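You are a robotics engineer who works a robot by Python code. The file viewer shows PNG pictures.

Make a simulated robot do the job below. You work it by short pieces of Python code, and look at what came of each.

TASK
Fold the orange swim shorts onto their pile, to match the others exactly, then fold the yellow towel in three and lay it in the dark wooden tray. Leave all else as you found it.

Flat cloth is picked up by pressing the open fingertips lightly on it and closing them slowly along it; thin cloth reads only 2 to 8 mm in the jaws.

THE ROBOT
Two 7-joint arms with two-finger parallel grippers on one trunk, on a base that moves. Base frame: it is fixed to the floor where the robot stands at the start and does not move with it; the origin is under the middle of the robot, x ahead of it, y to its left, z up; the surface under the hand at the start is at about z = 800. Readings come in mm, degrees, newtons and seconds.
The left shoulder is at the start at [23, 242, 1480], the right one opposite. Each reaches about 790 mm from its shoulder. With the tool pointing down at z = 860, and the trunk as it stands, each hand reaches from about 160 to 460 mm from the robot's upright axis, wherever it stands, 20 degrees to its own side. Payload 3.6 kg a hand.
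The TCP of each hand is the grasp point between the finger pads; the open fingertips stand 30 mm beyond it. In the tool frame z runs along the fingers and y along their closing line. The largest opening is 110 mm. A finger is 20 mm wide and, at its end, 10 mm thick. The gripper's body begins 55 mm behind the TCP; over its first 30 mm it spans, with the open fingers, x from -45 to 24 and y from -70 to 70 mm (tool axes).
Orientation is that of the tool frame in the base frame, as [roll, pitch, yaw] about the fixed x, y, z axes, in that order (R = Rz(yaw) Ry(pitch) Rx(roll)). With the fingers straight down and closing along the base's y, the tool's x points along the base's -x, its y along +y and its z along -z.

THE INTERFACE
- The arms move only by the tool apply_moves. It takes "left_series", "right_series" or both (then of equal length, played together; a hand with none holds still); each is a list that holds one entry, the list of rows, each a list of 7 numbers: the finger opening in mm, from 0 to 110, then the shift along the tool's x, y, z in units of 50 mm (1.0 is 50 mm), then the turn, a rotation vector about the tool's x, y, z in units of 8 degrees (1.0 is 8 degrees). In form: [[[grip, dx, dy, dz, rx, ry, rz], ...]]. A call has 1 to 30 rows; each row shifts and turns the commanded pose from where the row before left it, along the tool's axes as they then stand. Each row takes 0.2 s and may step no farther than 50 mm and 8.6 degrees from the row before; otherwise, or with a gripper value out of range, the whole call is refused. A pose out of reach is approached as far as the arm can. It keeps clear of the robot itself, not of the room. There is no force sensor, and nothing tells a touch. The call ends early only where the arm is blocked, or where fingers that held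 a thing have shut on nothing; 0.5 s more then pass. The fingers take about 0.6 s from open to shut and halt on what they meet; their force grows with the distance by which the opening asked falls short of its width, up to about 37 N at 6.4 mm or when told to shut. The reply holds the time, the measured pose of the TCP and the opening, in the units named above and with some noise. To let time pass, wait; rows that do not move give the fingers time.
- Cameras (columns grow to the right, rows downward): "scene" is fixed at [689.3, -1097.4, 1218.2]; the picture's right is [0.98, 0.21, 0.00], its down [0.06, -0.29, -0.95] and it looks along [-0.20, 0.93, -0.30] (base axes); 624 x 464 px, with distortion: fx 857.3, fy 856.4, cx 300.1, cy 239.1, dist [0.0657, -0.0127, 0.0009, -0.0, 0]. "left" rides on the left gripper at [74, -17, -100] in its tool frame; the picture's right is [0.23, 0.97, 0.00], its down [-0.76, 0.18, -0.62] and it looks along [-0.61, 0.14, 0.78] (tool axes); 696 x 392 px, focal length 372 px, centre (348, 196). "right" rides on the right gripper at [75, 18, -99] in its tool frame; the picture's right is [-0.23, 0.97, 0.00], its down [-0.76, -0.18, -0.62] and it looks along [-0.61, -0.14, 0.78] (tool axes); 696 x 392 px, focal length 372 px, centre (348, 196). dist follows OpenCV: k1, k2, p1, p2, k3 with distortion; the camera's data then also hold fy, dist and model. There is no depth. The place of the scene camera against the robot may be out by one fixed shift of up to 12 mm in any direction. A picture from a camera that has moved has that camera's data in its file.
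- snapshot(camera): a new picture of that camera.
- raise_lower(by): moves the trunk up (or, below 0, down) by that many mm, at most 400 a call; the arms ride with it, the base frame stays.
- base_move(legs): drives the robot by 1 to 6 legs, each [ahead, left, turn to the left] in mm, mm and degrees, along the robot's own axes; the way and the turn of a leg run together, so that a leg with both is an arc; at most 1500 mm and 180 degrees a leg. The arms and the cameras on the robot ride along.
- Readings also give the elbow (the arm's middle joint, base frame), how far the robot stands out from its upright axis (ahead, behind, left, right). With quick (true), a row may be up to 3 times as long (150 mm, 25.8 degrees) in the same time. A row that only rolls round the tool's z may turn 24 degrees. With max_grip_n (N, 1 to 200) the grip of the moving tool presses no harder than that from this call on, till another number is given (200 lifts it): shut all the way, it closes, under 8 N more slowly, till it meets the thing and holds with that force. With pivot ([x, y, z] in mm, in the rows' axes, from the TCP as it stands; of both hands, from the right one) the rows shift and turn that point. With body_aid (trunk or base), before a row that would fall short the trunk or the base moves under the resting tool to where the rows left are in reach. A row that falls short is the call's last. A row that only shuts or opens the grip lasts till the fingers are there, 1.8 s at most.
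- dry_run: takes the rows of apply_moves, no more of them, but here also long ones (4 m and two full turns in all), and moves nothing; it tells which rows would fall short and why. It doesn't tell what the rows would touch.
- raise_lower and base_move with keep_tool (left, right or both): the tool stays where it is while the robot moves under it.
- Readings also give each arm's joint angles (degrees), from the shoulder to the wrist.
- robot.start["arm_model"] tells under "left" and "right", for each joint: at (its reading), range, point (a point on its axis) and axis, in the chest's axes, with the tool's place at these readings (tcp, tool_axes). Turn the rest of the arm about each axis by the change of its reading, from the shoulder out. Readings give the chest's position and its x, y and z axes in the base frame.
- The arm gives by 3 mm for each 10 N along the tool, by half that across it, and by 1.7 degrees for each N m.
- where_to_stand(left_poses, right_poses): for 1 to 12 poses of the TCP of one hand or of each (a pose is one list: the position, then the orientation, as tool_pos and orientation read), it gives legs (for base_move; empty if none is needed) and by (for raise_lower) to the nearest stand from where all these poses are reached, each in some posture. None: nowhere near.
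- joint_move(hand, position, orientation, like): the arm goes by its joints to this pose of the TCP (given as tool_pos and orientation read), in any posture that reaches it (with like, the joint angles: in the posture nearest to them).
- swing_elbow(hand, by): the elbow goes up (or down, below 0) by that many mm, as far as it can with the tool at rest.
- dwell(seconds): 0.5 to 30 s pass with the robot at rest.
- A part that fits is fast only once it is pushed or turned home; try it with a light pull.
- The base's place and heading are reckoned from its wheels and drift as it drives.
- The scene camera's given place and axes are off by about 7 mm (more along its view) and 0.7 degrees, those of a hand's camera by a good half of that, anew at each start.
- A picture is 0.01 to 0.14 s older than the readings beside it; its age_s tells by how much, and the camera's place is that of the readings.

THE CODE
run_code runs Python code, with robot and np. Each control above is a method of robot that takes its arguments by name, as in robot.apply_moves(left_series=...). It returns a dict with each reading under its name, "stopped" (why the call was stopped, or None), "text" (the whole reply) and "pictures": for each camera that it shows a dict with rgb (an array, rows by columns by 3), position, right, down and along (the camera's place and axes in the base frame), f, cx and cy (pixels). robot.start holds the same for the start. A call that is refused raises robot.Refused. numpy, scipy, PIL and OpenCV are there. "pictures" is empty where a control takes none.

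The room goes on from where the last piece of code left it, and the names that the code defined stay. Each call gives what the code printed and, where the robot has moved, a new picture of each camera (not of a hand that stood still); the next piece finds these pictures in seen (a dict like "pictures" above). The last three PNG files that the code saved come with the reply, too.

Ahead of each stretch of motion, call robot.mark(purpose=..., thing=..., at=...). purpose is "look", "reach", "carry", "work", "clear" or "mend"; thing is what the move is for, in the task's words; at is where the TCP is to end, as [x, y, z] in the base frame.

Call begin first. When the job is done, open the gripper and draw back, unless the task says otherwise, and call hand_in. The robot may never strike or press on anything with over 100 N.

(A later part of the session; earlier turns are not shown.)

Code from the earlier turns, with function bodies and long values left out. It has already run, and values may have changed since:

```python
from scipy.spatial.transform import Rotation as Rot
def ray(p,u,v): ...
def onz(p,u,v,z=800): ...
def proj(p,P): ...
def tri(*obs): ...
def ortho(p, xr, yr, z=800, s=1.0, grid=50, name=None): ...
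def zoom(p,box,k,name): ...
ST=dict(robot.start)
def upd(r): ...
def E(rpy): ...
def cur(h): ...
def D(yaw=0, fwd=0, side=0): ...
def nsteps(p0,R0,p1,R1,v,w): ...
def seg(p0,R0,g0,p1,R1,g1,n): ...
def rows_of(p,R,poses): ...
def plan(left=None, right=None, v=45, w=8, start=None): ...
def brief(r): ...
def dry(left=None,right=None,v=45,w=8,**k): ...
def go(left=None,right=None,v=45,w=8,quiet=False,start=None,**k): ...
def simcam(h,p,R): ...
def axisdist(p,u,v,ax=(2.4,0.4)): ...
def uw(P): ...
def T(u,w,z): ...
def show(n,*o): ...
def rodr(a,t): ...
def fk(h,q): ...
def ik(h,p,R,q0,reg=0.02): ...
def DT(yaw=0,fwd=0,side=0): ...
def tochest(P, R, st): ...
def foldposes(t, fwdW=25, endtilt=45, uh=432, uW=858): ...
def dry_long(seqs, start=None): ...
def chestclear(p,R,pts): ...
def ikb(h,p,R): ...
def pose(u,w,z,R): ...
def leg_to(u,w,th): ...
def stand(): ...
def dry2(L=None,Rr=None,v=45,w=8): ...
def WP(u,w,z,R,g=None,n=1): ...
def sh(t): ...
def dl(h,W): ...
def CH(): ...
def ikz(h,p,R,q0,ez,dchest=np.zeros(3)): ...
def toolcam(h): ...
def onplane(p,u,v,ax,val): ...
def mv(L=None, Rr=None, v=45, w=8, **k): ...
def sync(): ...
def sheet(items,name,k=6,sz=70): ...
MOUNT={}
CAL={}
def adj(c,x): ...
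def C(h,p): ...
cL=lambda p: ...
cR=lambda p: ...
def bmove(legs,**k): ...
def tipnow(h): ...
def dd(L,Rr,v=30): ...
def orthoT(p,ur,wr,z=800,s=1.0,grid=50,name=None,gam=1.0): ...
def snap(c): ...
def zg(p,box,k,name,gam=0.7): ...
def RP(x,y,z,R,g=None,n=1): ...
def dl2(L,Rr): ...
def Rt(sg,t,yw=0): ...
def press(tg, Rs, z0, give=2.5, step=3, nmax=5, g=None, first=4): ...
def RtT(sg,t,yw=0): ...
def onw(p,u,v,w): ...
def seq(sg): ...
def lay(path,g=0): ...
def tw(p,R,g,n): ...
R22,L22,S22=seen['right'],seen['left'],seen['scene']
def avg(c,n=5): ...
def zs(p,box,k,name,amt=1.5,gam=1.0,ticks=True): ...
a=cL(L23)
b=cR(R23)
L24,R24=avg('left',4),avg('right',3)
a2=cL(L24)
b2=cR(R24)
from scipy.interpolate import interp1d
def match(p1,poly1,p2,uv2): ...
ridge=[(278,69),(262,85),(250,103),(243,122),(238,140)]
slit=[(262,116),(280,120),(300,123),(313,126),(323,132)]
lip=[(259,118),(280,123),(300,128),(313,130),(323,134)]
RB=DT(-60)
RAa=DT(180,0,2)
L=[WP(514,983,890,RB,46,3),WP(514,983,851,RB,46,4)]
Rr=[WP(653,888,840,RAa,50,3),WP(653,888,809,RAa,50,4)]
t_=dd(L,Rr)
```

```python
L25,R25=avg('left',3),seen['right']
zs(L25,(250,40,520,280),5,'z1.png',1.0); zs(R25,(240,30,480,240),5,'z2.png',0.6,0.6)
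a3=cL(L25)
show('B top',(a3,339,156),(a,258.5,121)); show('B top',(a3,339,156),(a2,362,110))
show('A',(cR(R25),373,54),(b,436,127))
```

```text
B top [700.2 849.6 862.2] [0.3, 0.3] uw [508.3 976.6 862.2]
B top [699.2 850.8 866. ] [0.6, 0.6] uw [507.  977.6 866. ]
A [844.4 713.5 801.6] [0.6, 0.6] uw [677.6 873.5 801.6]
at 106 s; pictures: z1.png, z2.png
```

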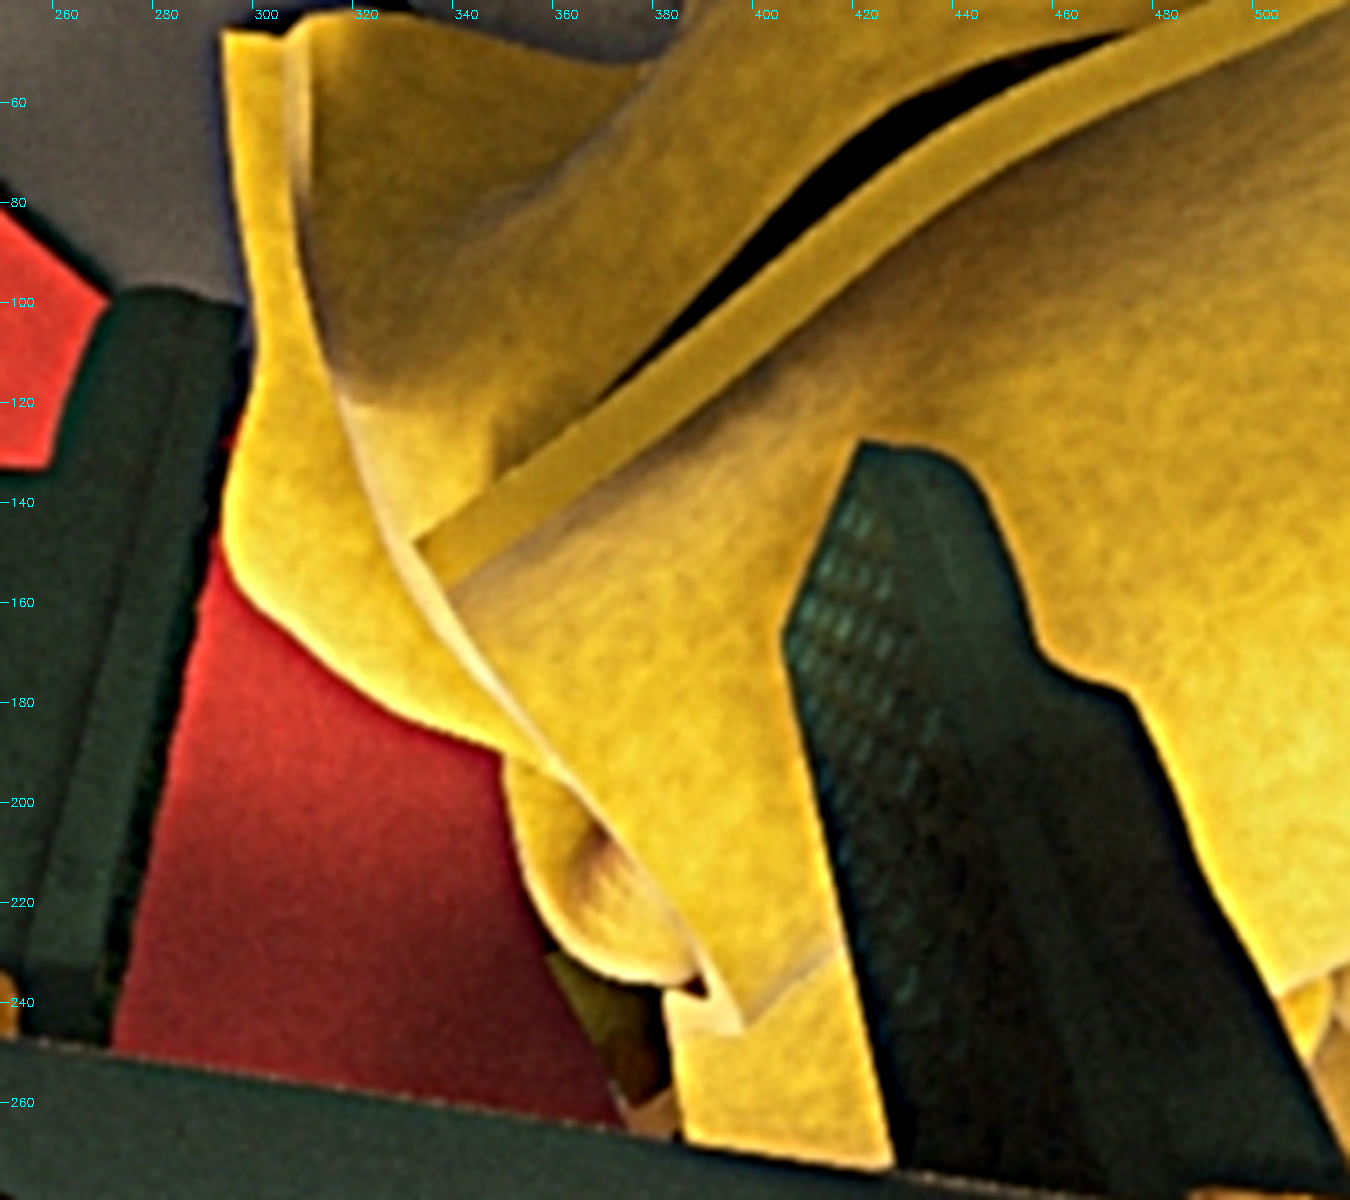

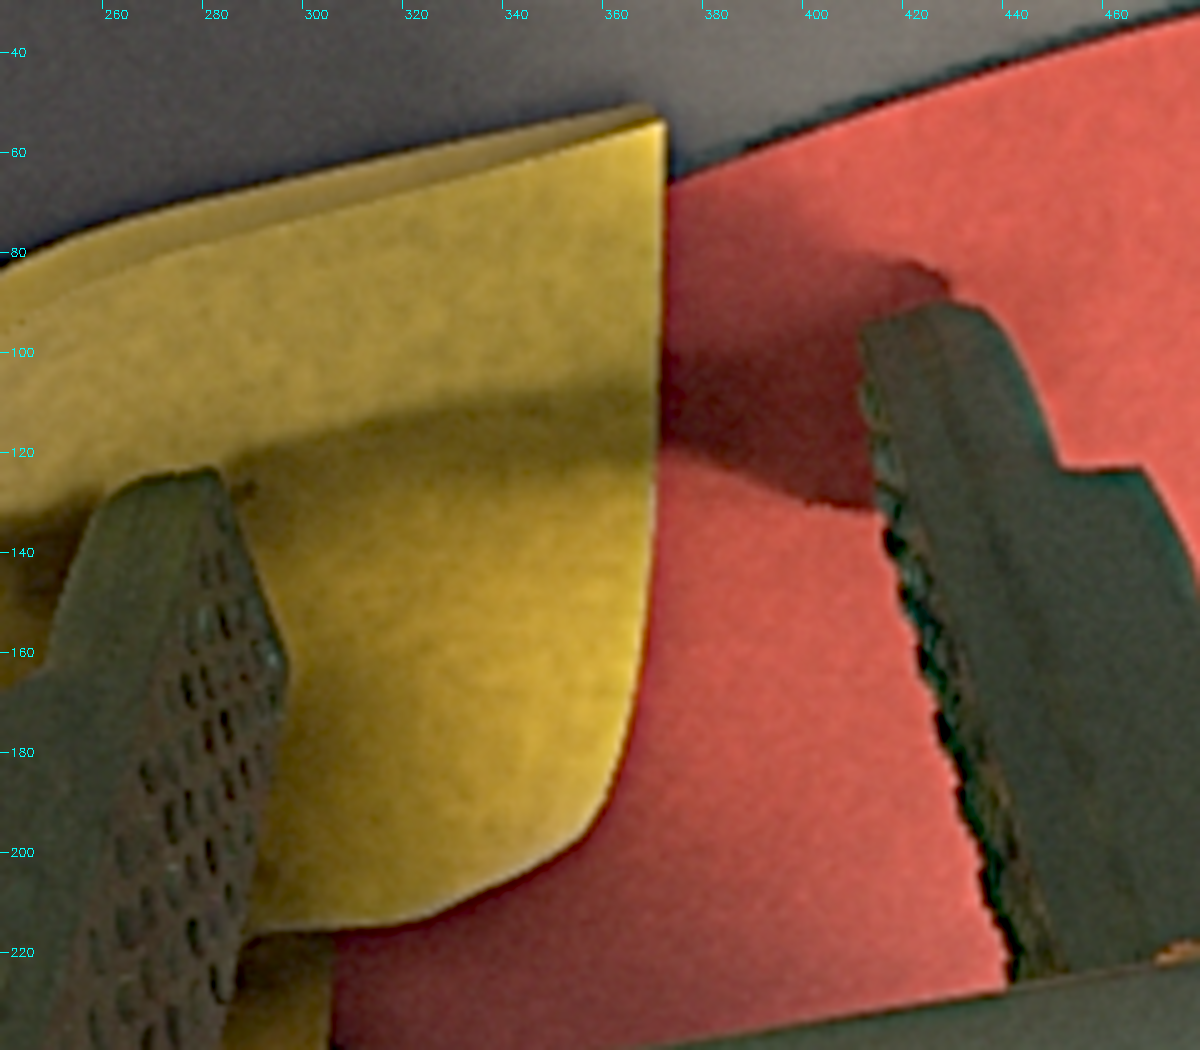

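```python
L=[WP(514,983,847,RB,46,1),WP(517,984,847,RB,0,8),(None,None,0,2)]; Rr=[WP(653,888,803.3,RAa,50,1),WP(653,908,803.8,RAa,0,8),(None,None,0,2)]
r=mv(L,Rr,v=30)
```

```text
t 108.2 stopped None
  left tip uw [515.4 982.7 846.6] err [-1.2 -1.4 -0.4] 0.6 gap 6.2 elbow [ 421. 1255. 1057.] q [  73.    2.  -81.   84.  103. -116.   55.]
  right tip uw [649.6 907.4 802.6] err [-3.2 -0.5 -1.2] 0.5 gap 5.7 elbow [ 410.  757. 1004.] q [  58.    9.  -46.   64.   81. -124. -100.]
at 108 s; pictures: scene, right, left
```

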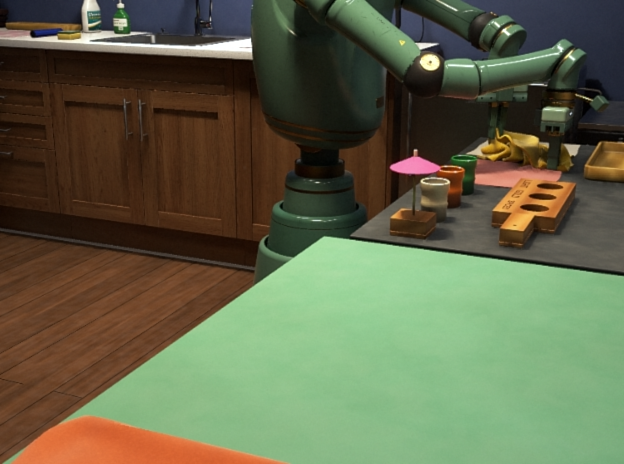

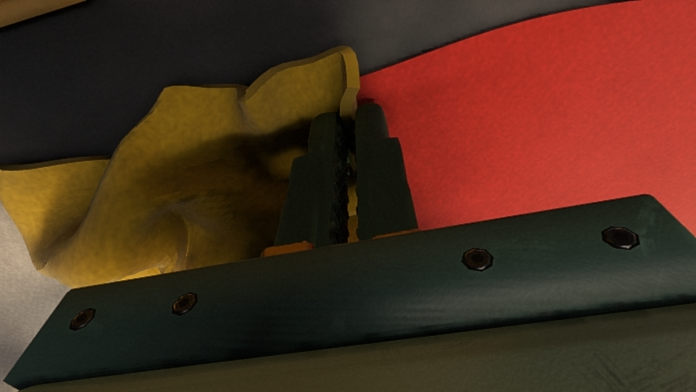

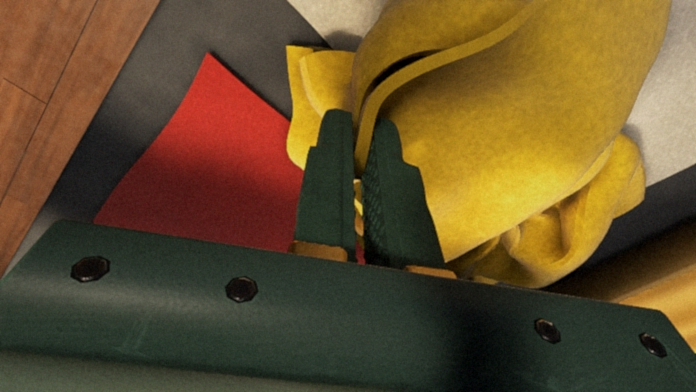

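```python
robot.mark(purpose='carry',thing='yellow towel',at=list(T(560,960,1250).round()))
L=[WP(517,986,905,DT(-62),0,4)]; Rr=[WP(655,905,875,DT(176),0,4)]
r=mv(L,Rr,v=20)
```

```text
t 109.5 stopped None
  left tip uw [515.8 983.9 904.7] err [-1.1 -2.1 -0.3] 0.2 gap 6.2 elbow [ 435. 1260. 1092.] q [  80.    3.  -79.   88.  113. -122.   59.]
  right tip uw [651.9 905.  873. ] err [-2.9  0.1 -2. ] 0.4 gap 5.7 elbow [ 422.  745. 1024.] q [  63.   11.  -42.   72.   96. -139.  -84.]
at 110 s; pictures: scene, right, left
```

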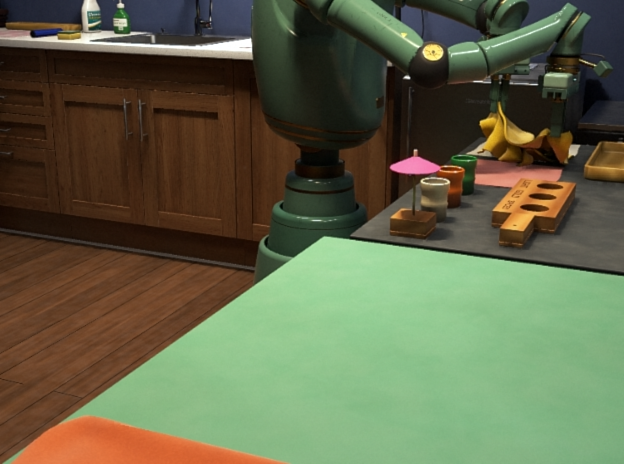

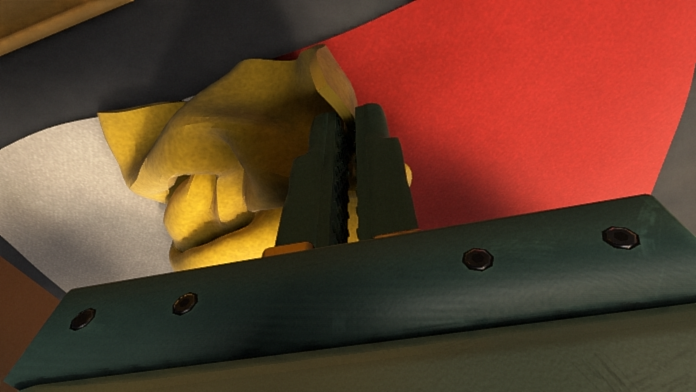

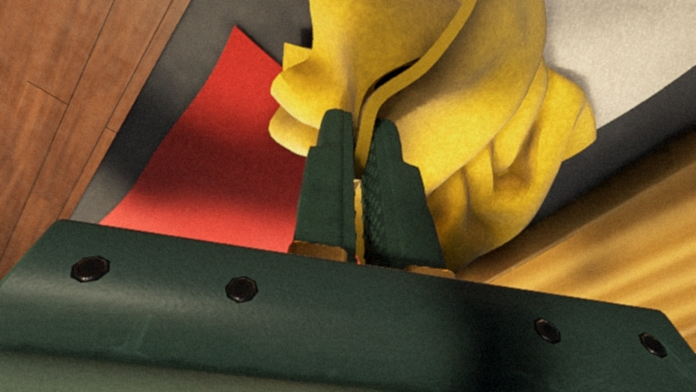

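```python
L26,S26=avg('left',3),avg('scene',4)
zs(L26,(260,0,500,220),5.5,'z1.png',1.0,0.8); zs(S26,(465,70,595,185),10,'z2.png',0.8,0.7)
```

```text
at 110 s; pictures: z1.png, z2.png
```

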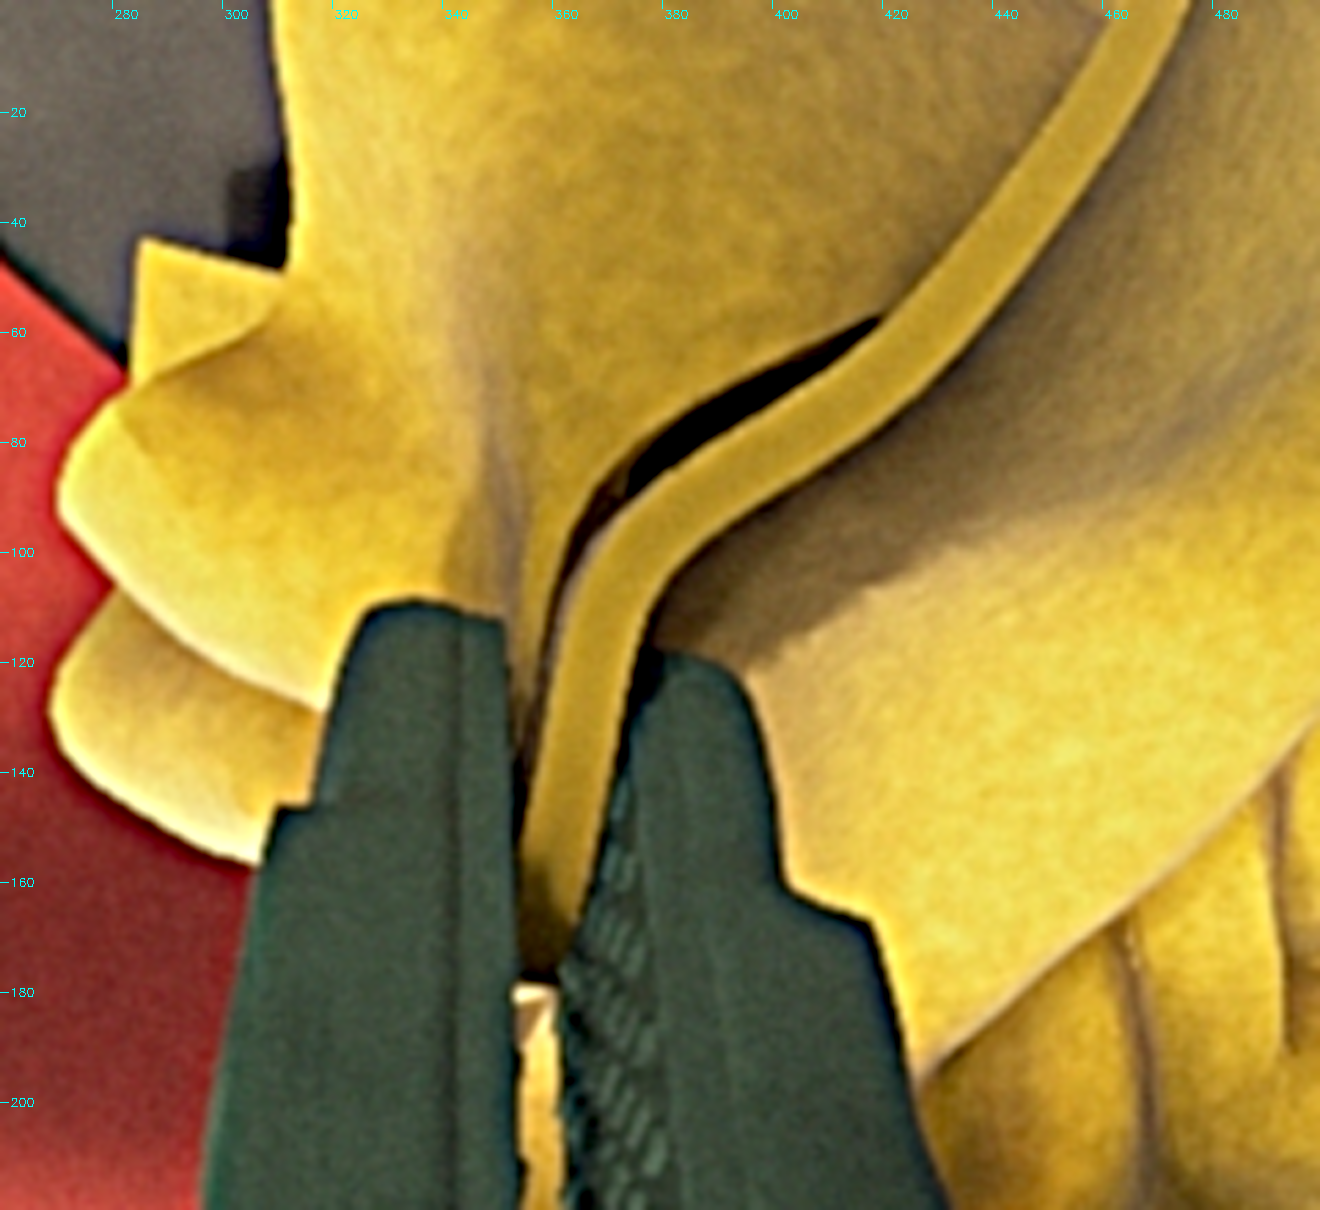

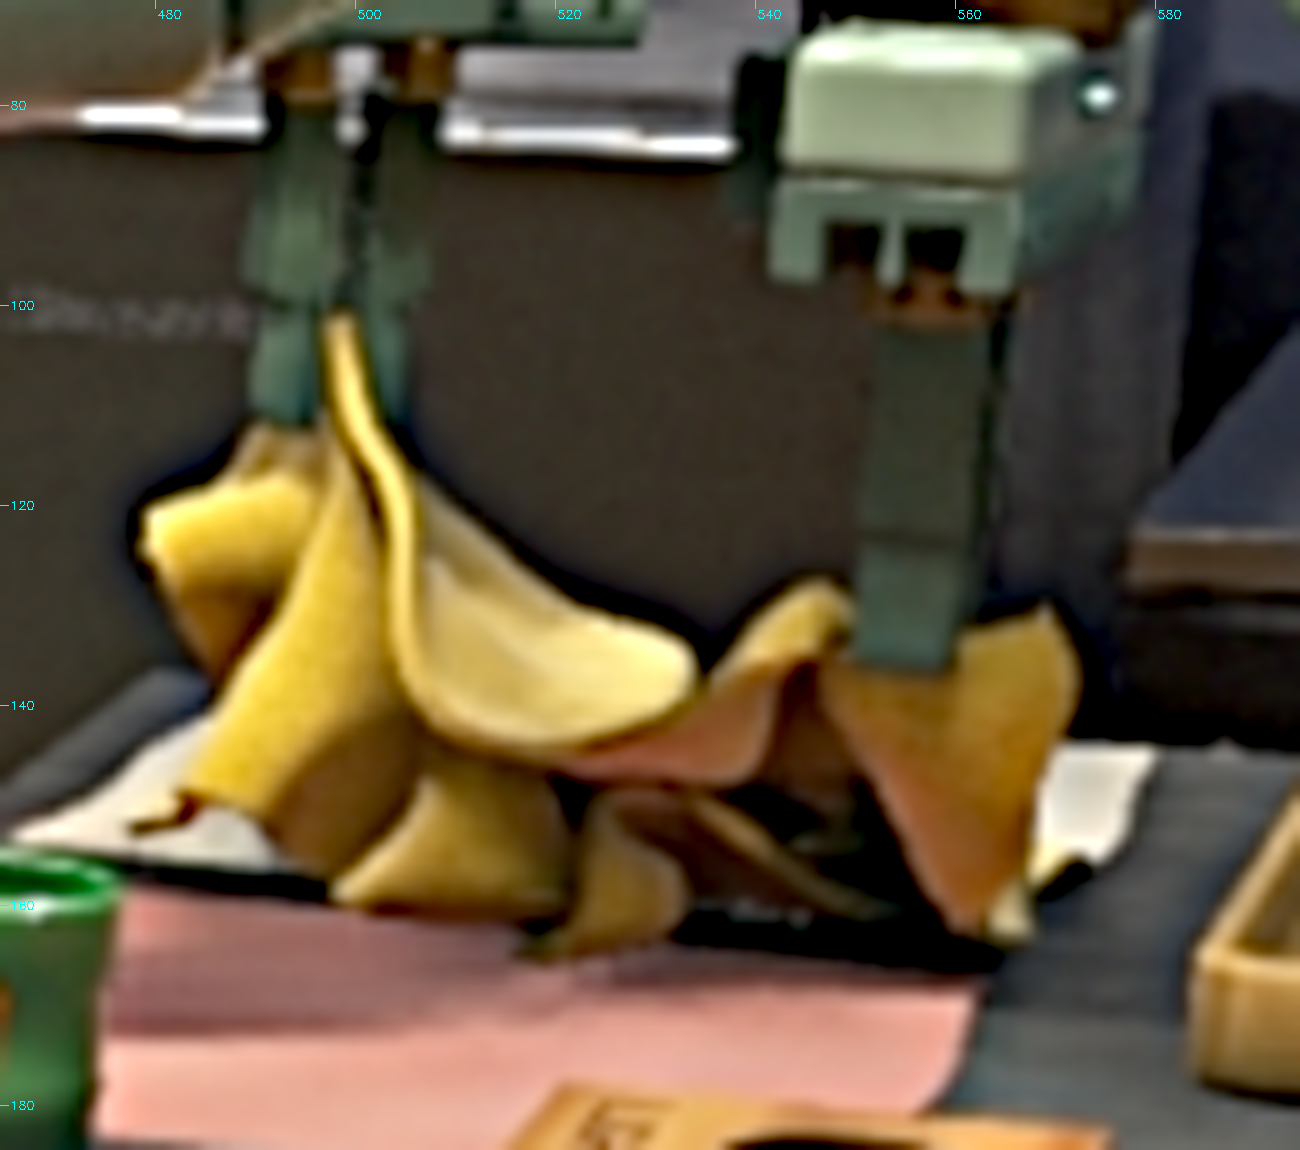

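```python
robot.mark(purpose='mend',thing='yellow towel',at=list(T(517,984,886).round()))
r=mv([WP(517,984,853,RB,0,3),WP(517,984,853,RB,18,3),WP(517,984,856,RB,18,1)],None,v=20)
L27=avg('left',2); zs(L27,(260,0,500,220),5.5,'z1.png',1.0,0.8)
```

```text
t 121.2 stopped None
  left tip uw [515.7 982.2 855.7] err [-1.2 -2.  -0.3] 0.4 gap 18.4 elbow [ 424. 1256. 1062.] q [  74.    2.  -81.   85.  104. -118.   56.]
at 121 s; pictures: scene, left, z1.png
```

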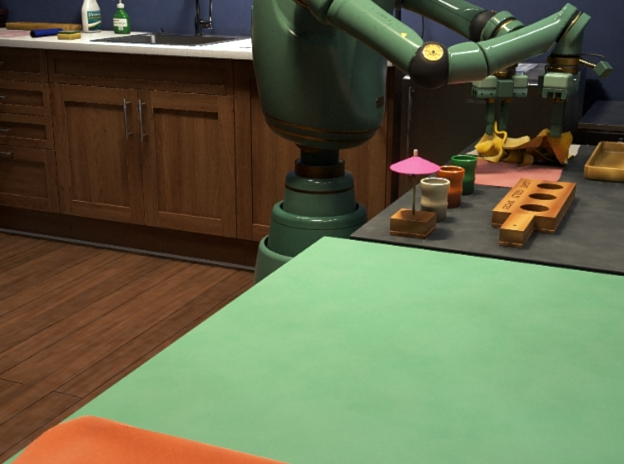

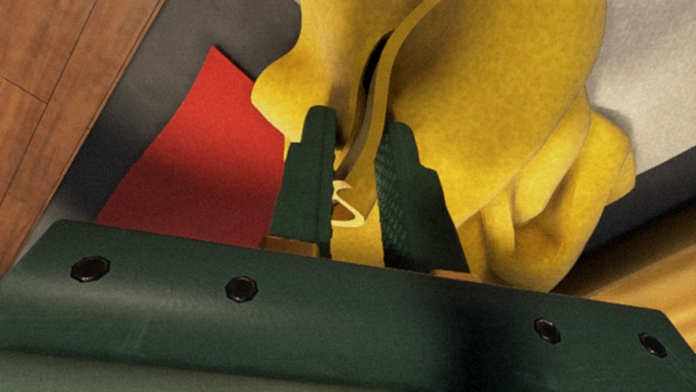

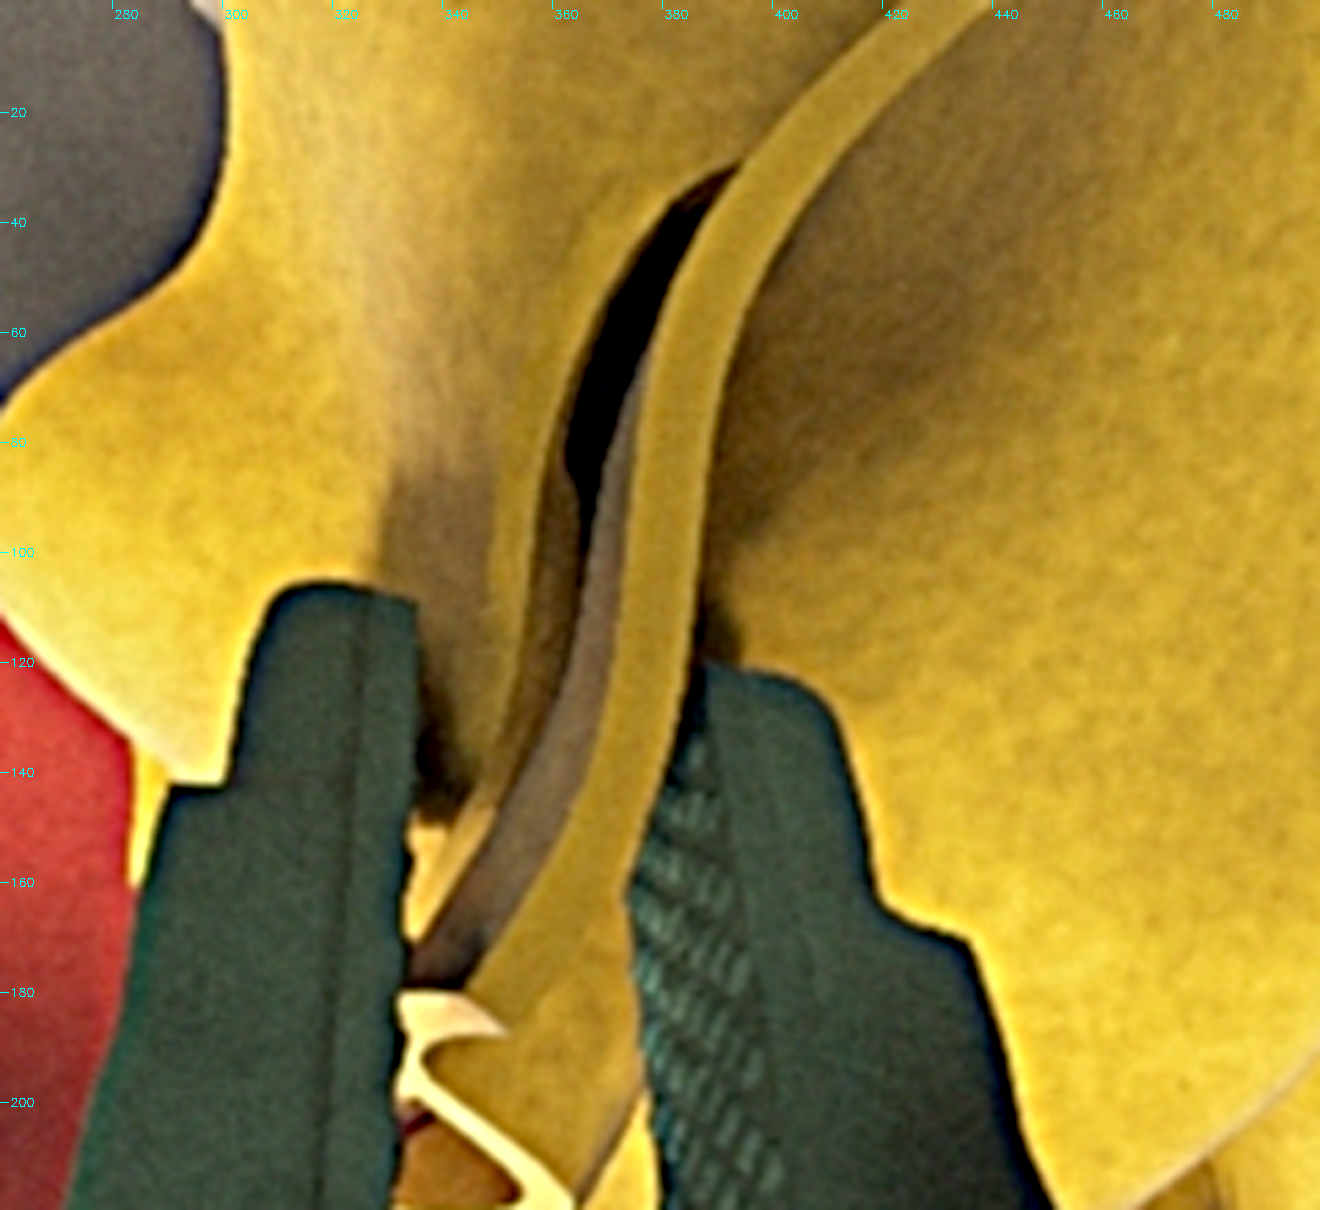

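```python
S27=avg('scene',4); zs(S27,(470,100,550,175),16,'z2.png',0.6,0.7); zs(L27,(300,90,420,250),7,'z1.png',0.8,0.7)
tc=adj(MOUNT['left'],CAL['left'])
for n,uv,y in(('corner tip',(340,182),-6),('crest',(352,135),-2),('crest2',(355,95),0),('crest3',(343,160),-5)): print(n,onplane(tc,*uv,1,y))
```

```text
corner tip [ 4.1 -6.  -6.5]
crest [ 3.6 -2.  24.3]
crest2 [ 2.   0.  64.3]
crest3 [ 2.9 -5.   7.7]
at 121 s; pictures: z2.png, z1.png
```

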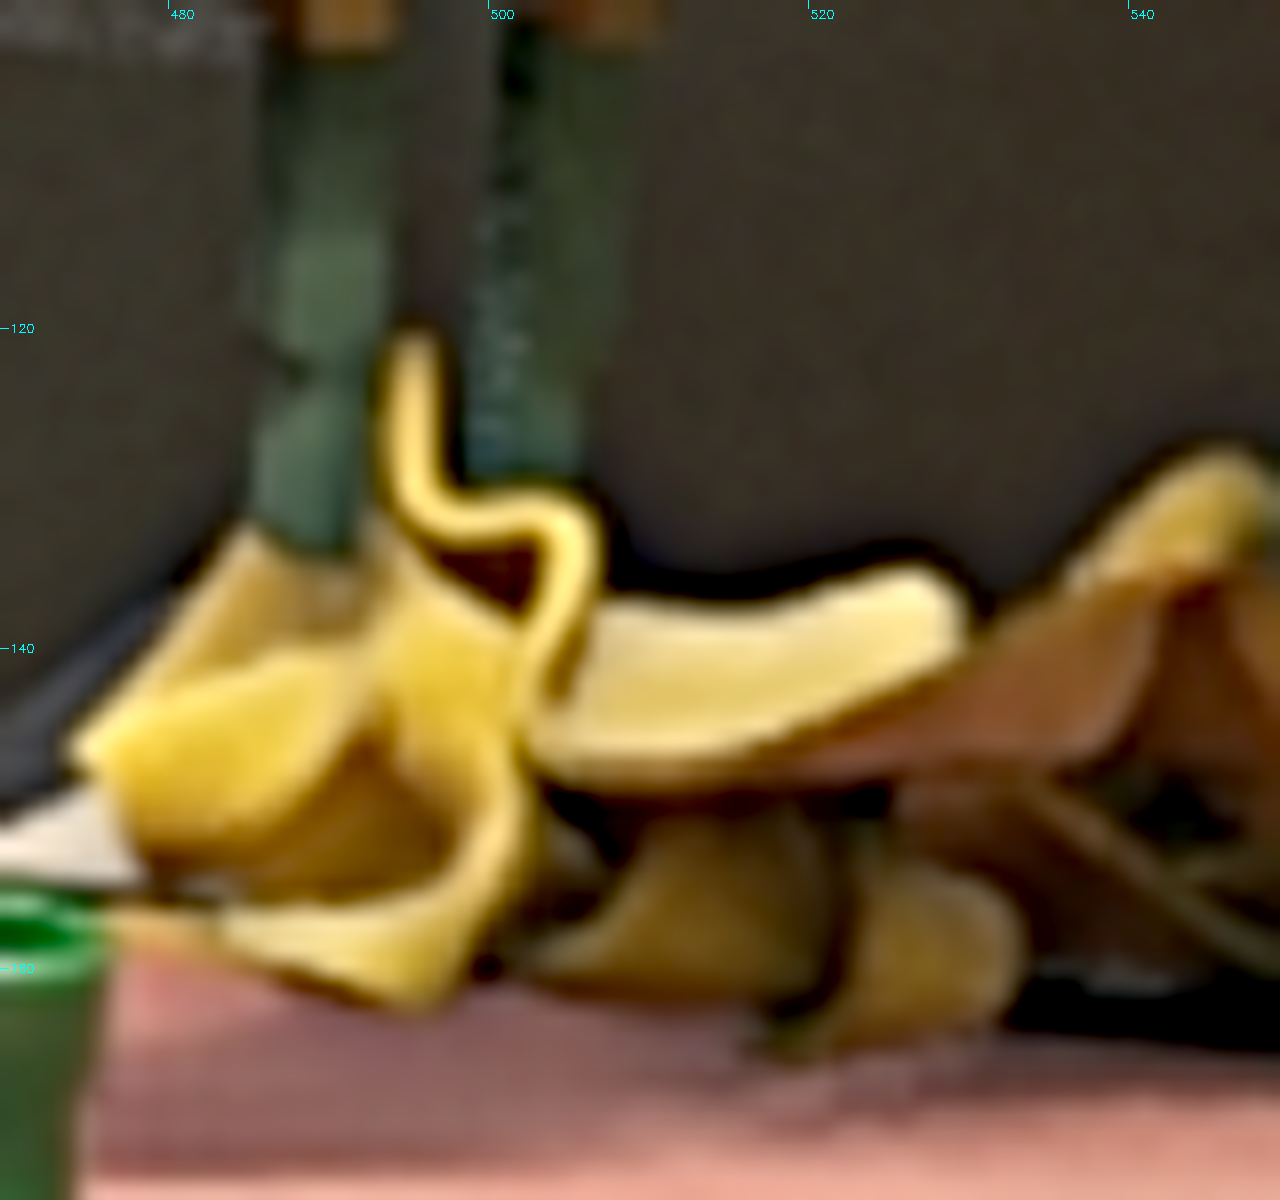

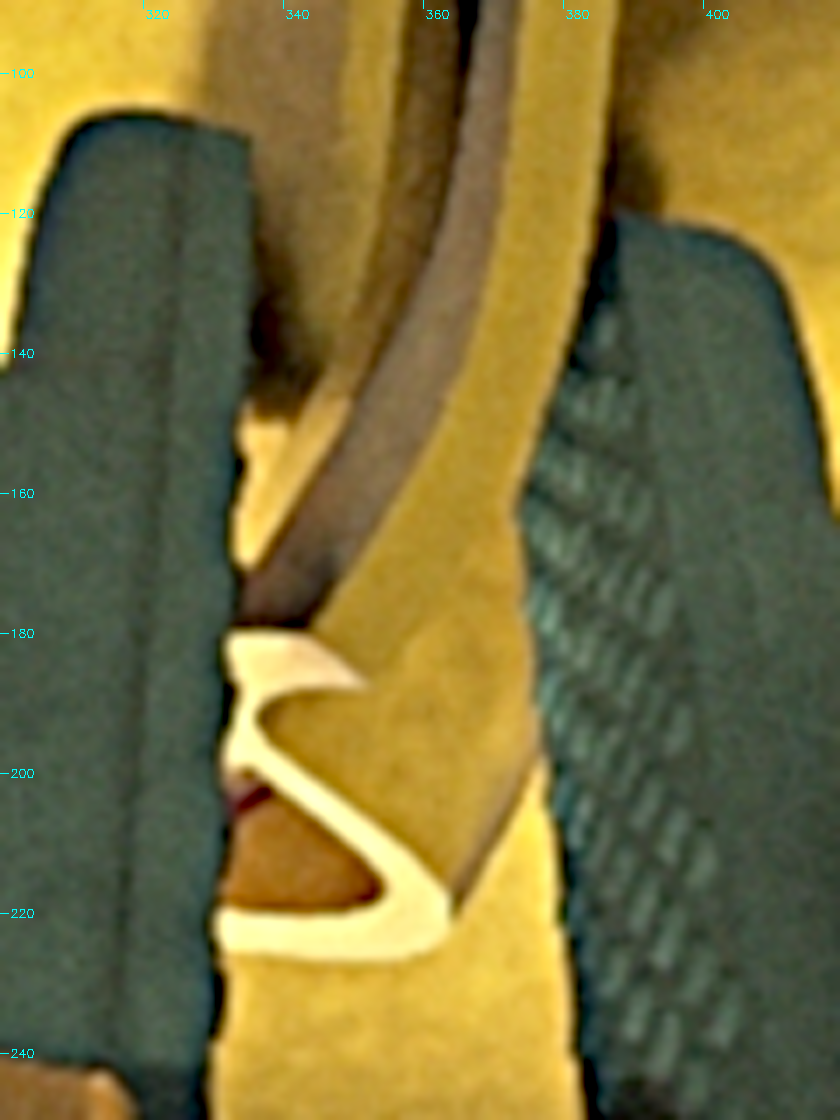

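```python
r=mv([WP(516,983,867,RB,18,3)],None,v=20)
S28=avg('scene',4); zs(S28,(470,100,550,175),16,'z2.png',0.6,0.7); zs(avg('left',2),(300,90,420,250),7,'z1.png',0.8,0.7)
```

```text
t 122.3 stopped None
  left tip uw [513.8 981.3 866.8] err [-2.1 -1.9 -0.2] 0.5 gap 18.4 elbow [ 427. 1255. 1070.] q [  75.    2.  -81.   86.  107. -118.   58.]
at 122 s; pictures: scene, left, z2.png, z1.png
```

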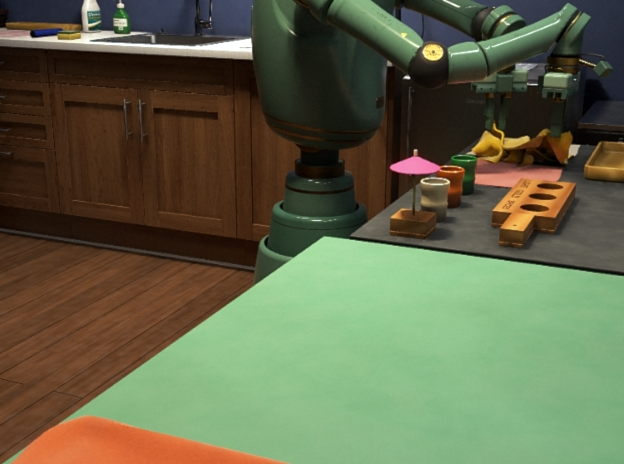

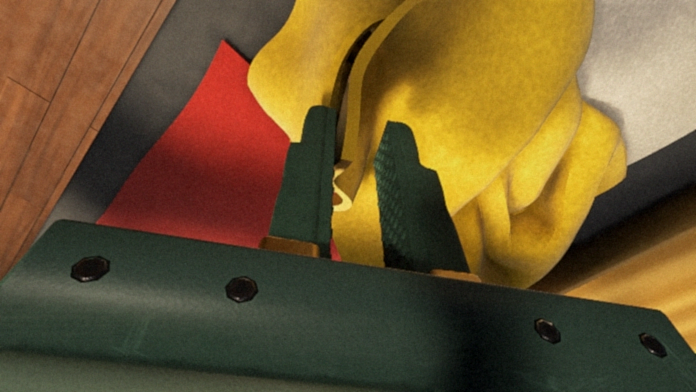

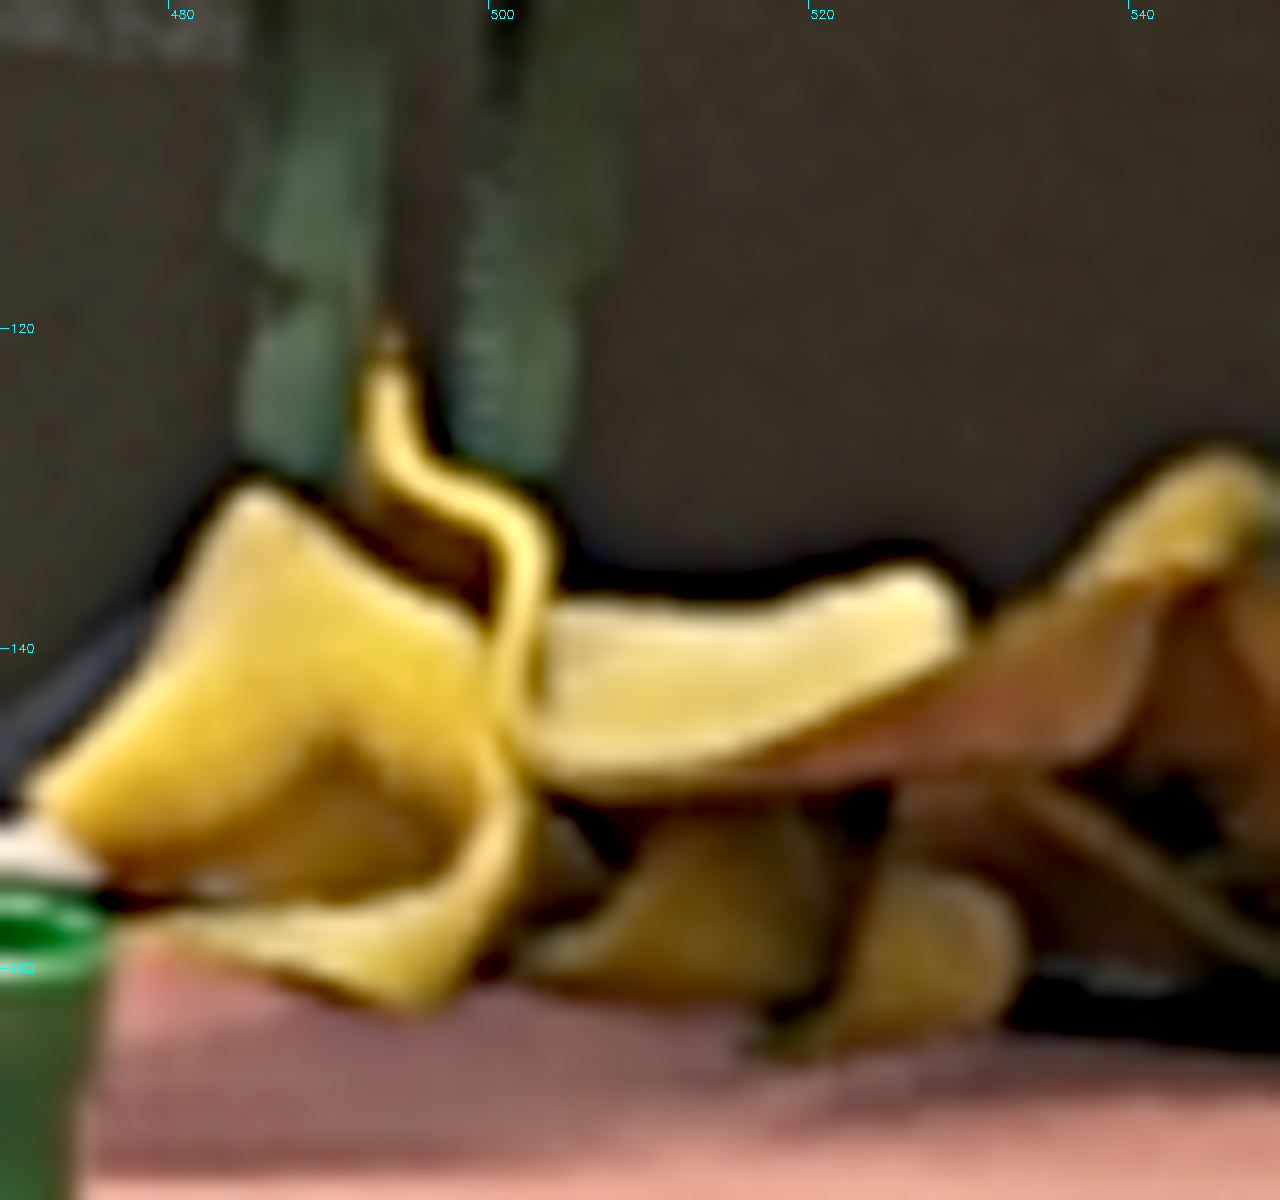

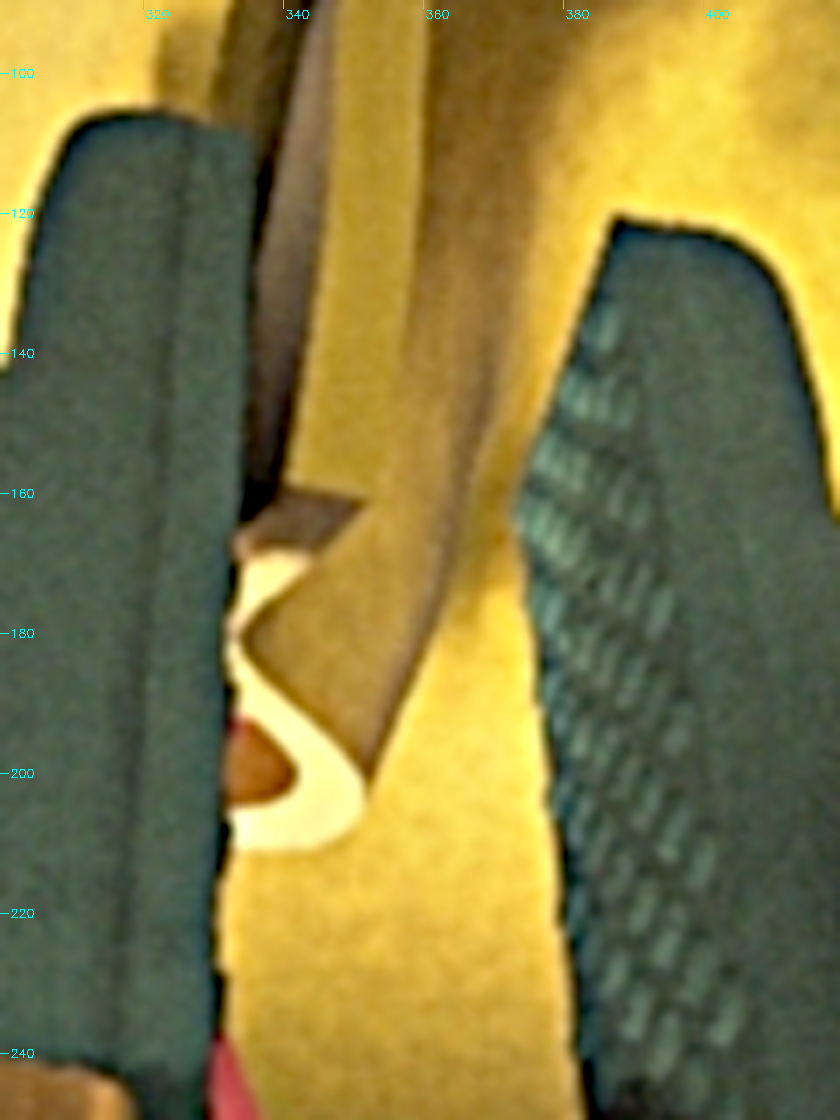

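```python
r=mv([WP(514,982,865.5,RB,0,4),(None,None,0,1)],None,v=20)
if ST['left_finger_gap']>2:
    robot.mark(purpose='carry',thing='yellow towel',at=list(T(560,960,1250).round()))
    r=mv([WP(520,1000,965,DT(-68),0,5)],[WP(650,900,960,DT(155),0,5)],v=22)
```

```text
t 124.1 stopped None
  left tip uw [512.6 980.1 864.7] err [-1.3 -1.9 -0.8] 0.4 gap 2.7 elbow [ 426. 1256. 1068.] q [  75.    2.  -81.   86.  106. -118.   58.]
t 125.9 stopped None
  left tip uw [518.6 998.2 964.5] err [-1.3 -1.7 -0.5] 0.1 gap 2.7 elbow [ 445. 1273. 1133.] q [  87.    6.  -77.   91.  124. -127.   58.]
  right tip uw [647.3 899.5 957.8] err [-2.5 -0.5 -2.2] 0.4 gap 3.0 elbow [ 448.  706. 1097.] q [  78.   20.  -57.   77.  118. -141.  -51.]
at 126 s; pictures: scene, right, left
```

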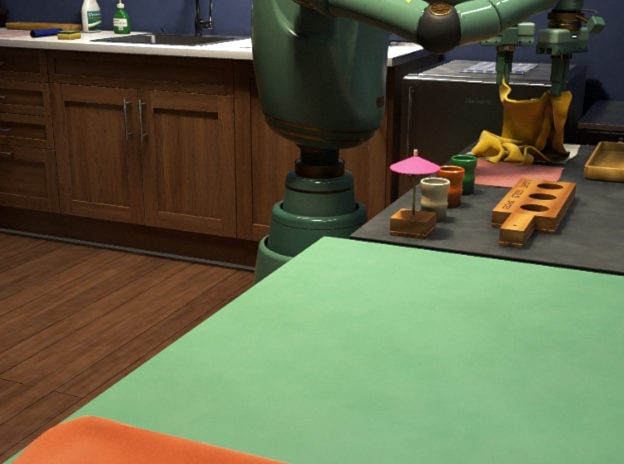

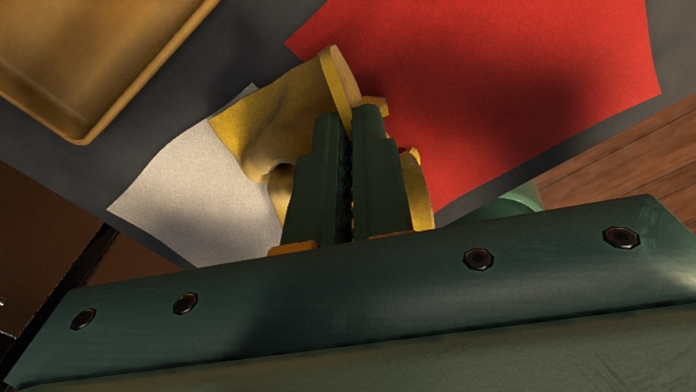

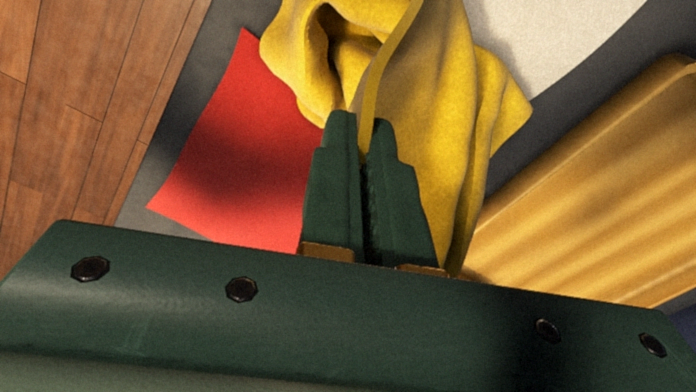

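```python
S29=avg('scene',4); zs(S29,(465,60,595,180),10,'z2.png',0.6,0.65)
for h in('left','right'): p,R=cur(h); print(h,proj(S29,p+R.apply([0,0,30])).round(1))
```

```text
left [498.1  89.4]
right [551.1 101.7]
at 126 s; pictures: z2.png
```

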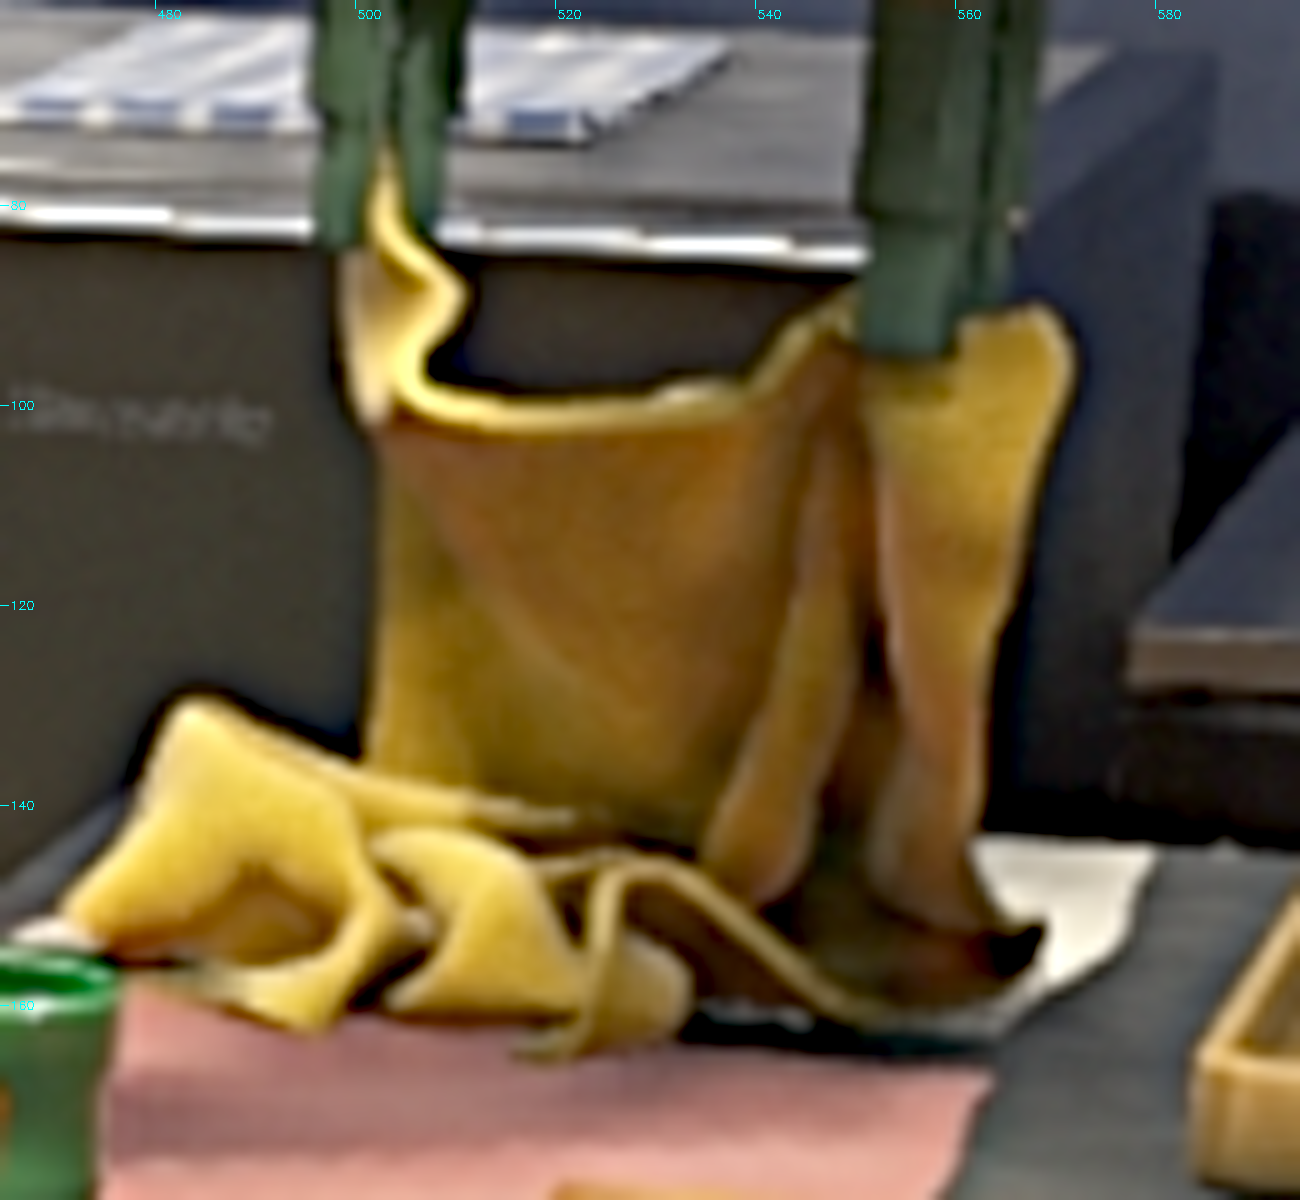

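```python
def RG(sg,t,inw=0,dy=0): return Rot.from_euler('z',-12+dy,degrees=True)*Rot.from_euler('y',-t,degrees=True)*Rot.from_euler('x',-sg*inw,degrees=True)*D(-90*sg)
for tt,zt in((35,1340),(45,1340),(55,1340),(45,1280)):
    L=[WP(545,1040,1080,RG(1,10,8,10)),WP(570,1066,1200,RG(1,tt*.6,15)),WP(600,1072,zt,RG(1,tt,20))]
    Rr=[WP(620,885,1080,RG(-1,10,0,35)),WP(590,878,1200,RG(-1,tt*.6,0,5)),WP(600,875,zt,RG(-1,tt,0))]
    t_=dd(L,Rr,28); print(tt,zt,t_[:300])
    if 'every row' in t_: break
if 'every row' in t_: r=mv(L,Rr,v=28)
```

```text
35 1340 15 every row is in reach
t 129.7 stopped None
  left tip uw [ 601.2 1069.7 1339. ] err [ 1.3 -2.3 -0.9] 0.5 gap 2.7 elbow [ 428. 1320. 1287.] q [ 113.   13.  -44.   84.  128. -139.   21.]
  right tip uw [ 600.4  875.  1338.6] err [ 0.7 -0.1 -1.2] 0.6 gap 3.0 elbow [ 391.  653. 1355.] q [ 133.   30.  -73.   88.  141. -138.   22.]
at 130 s; pictures: scene, right, left
```

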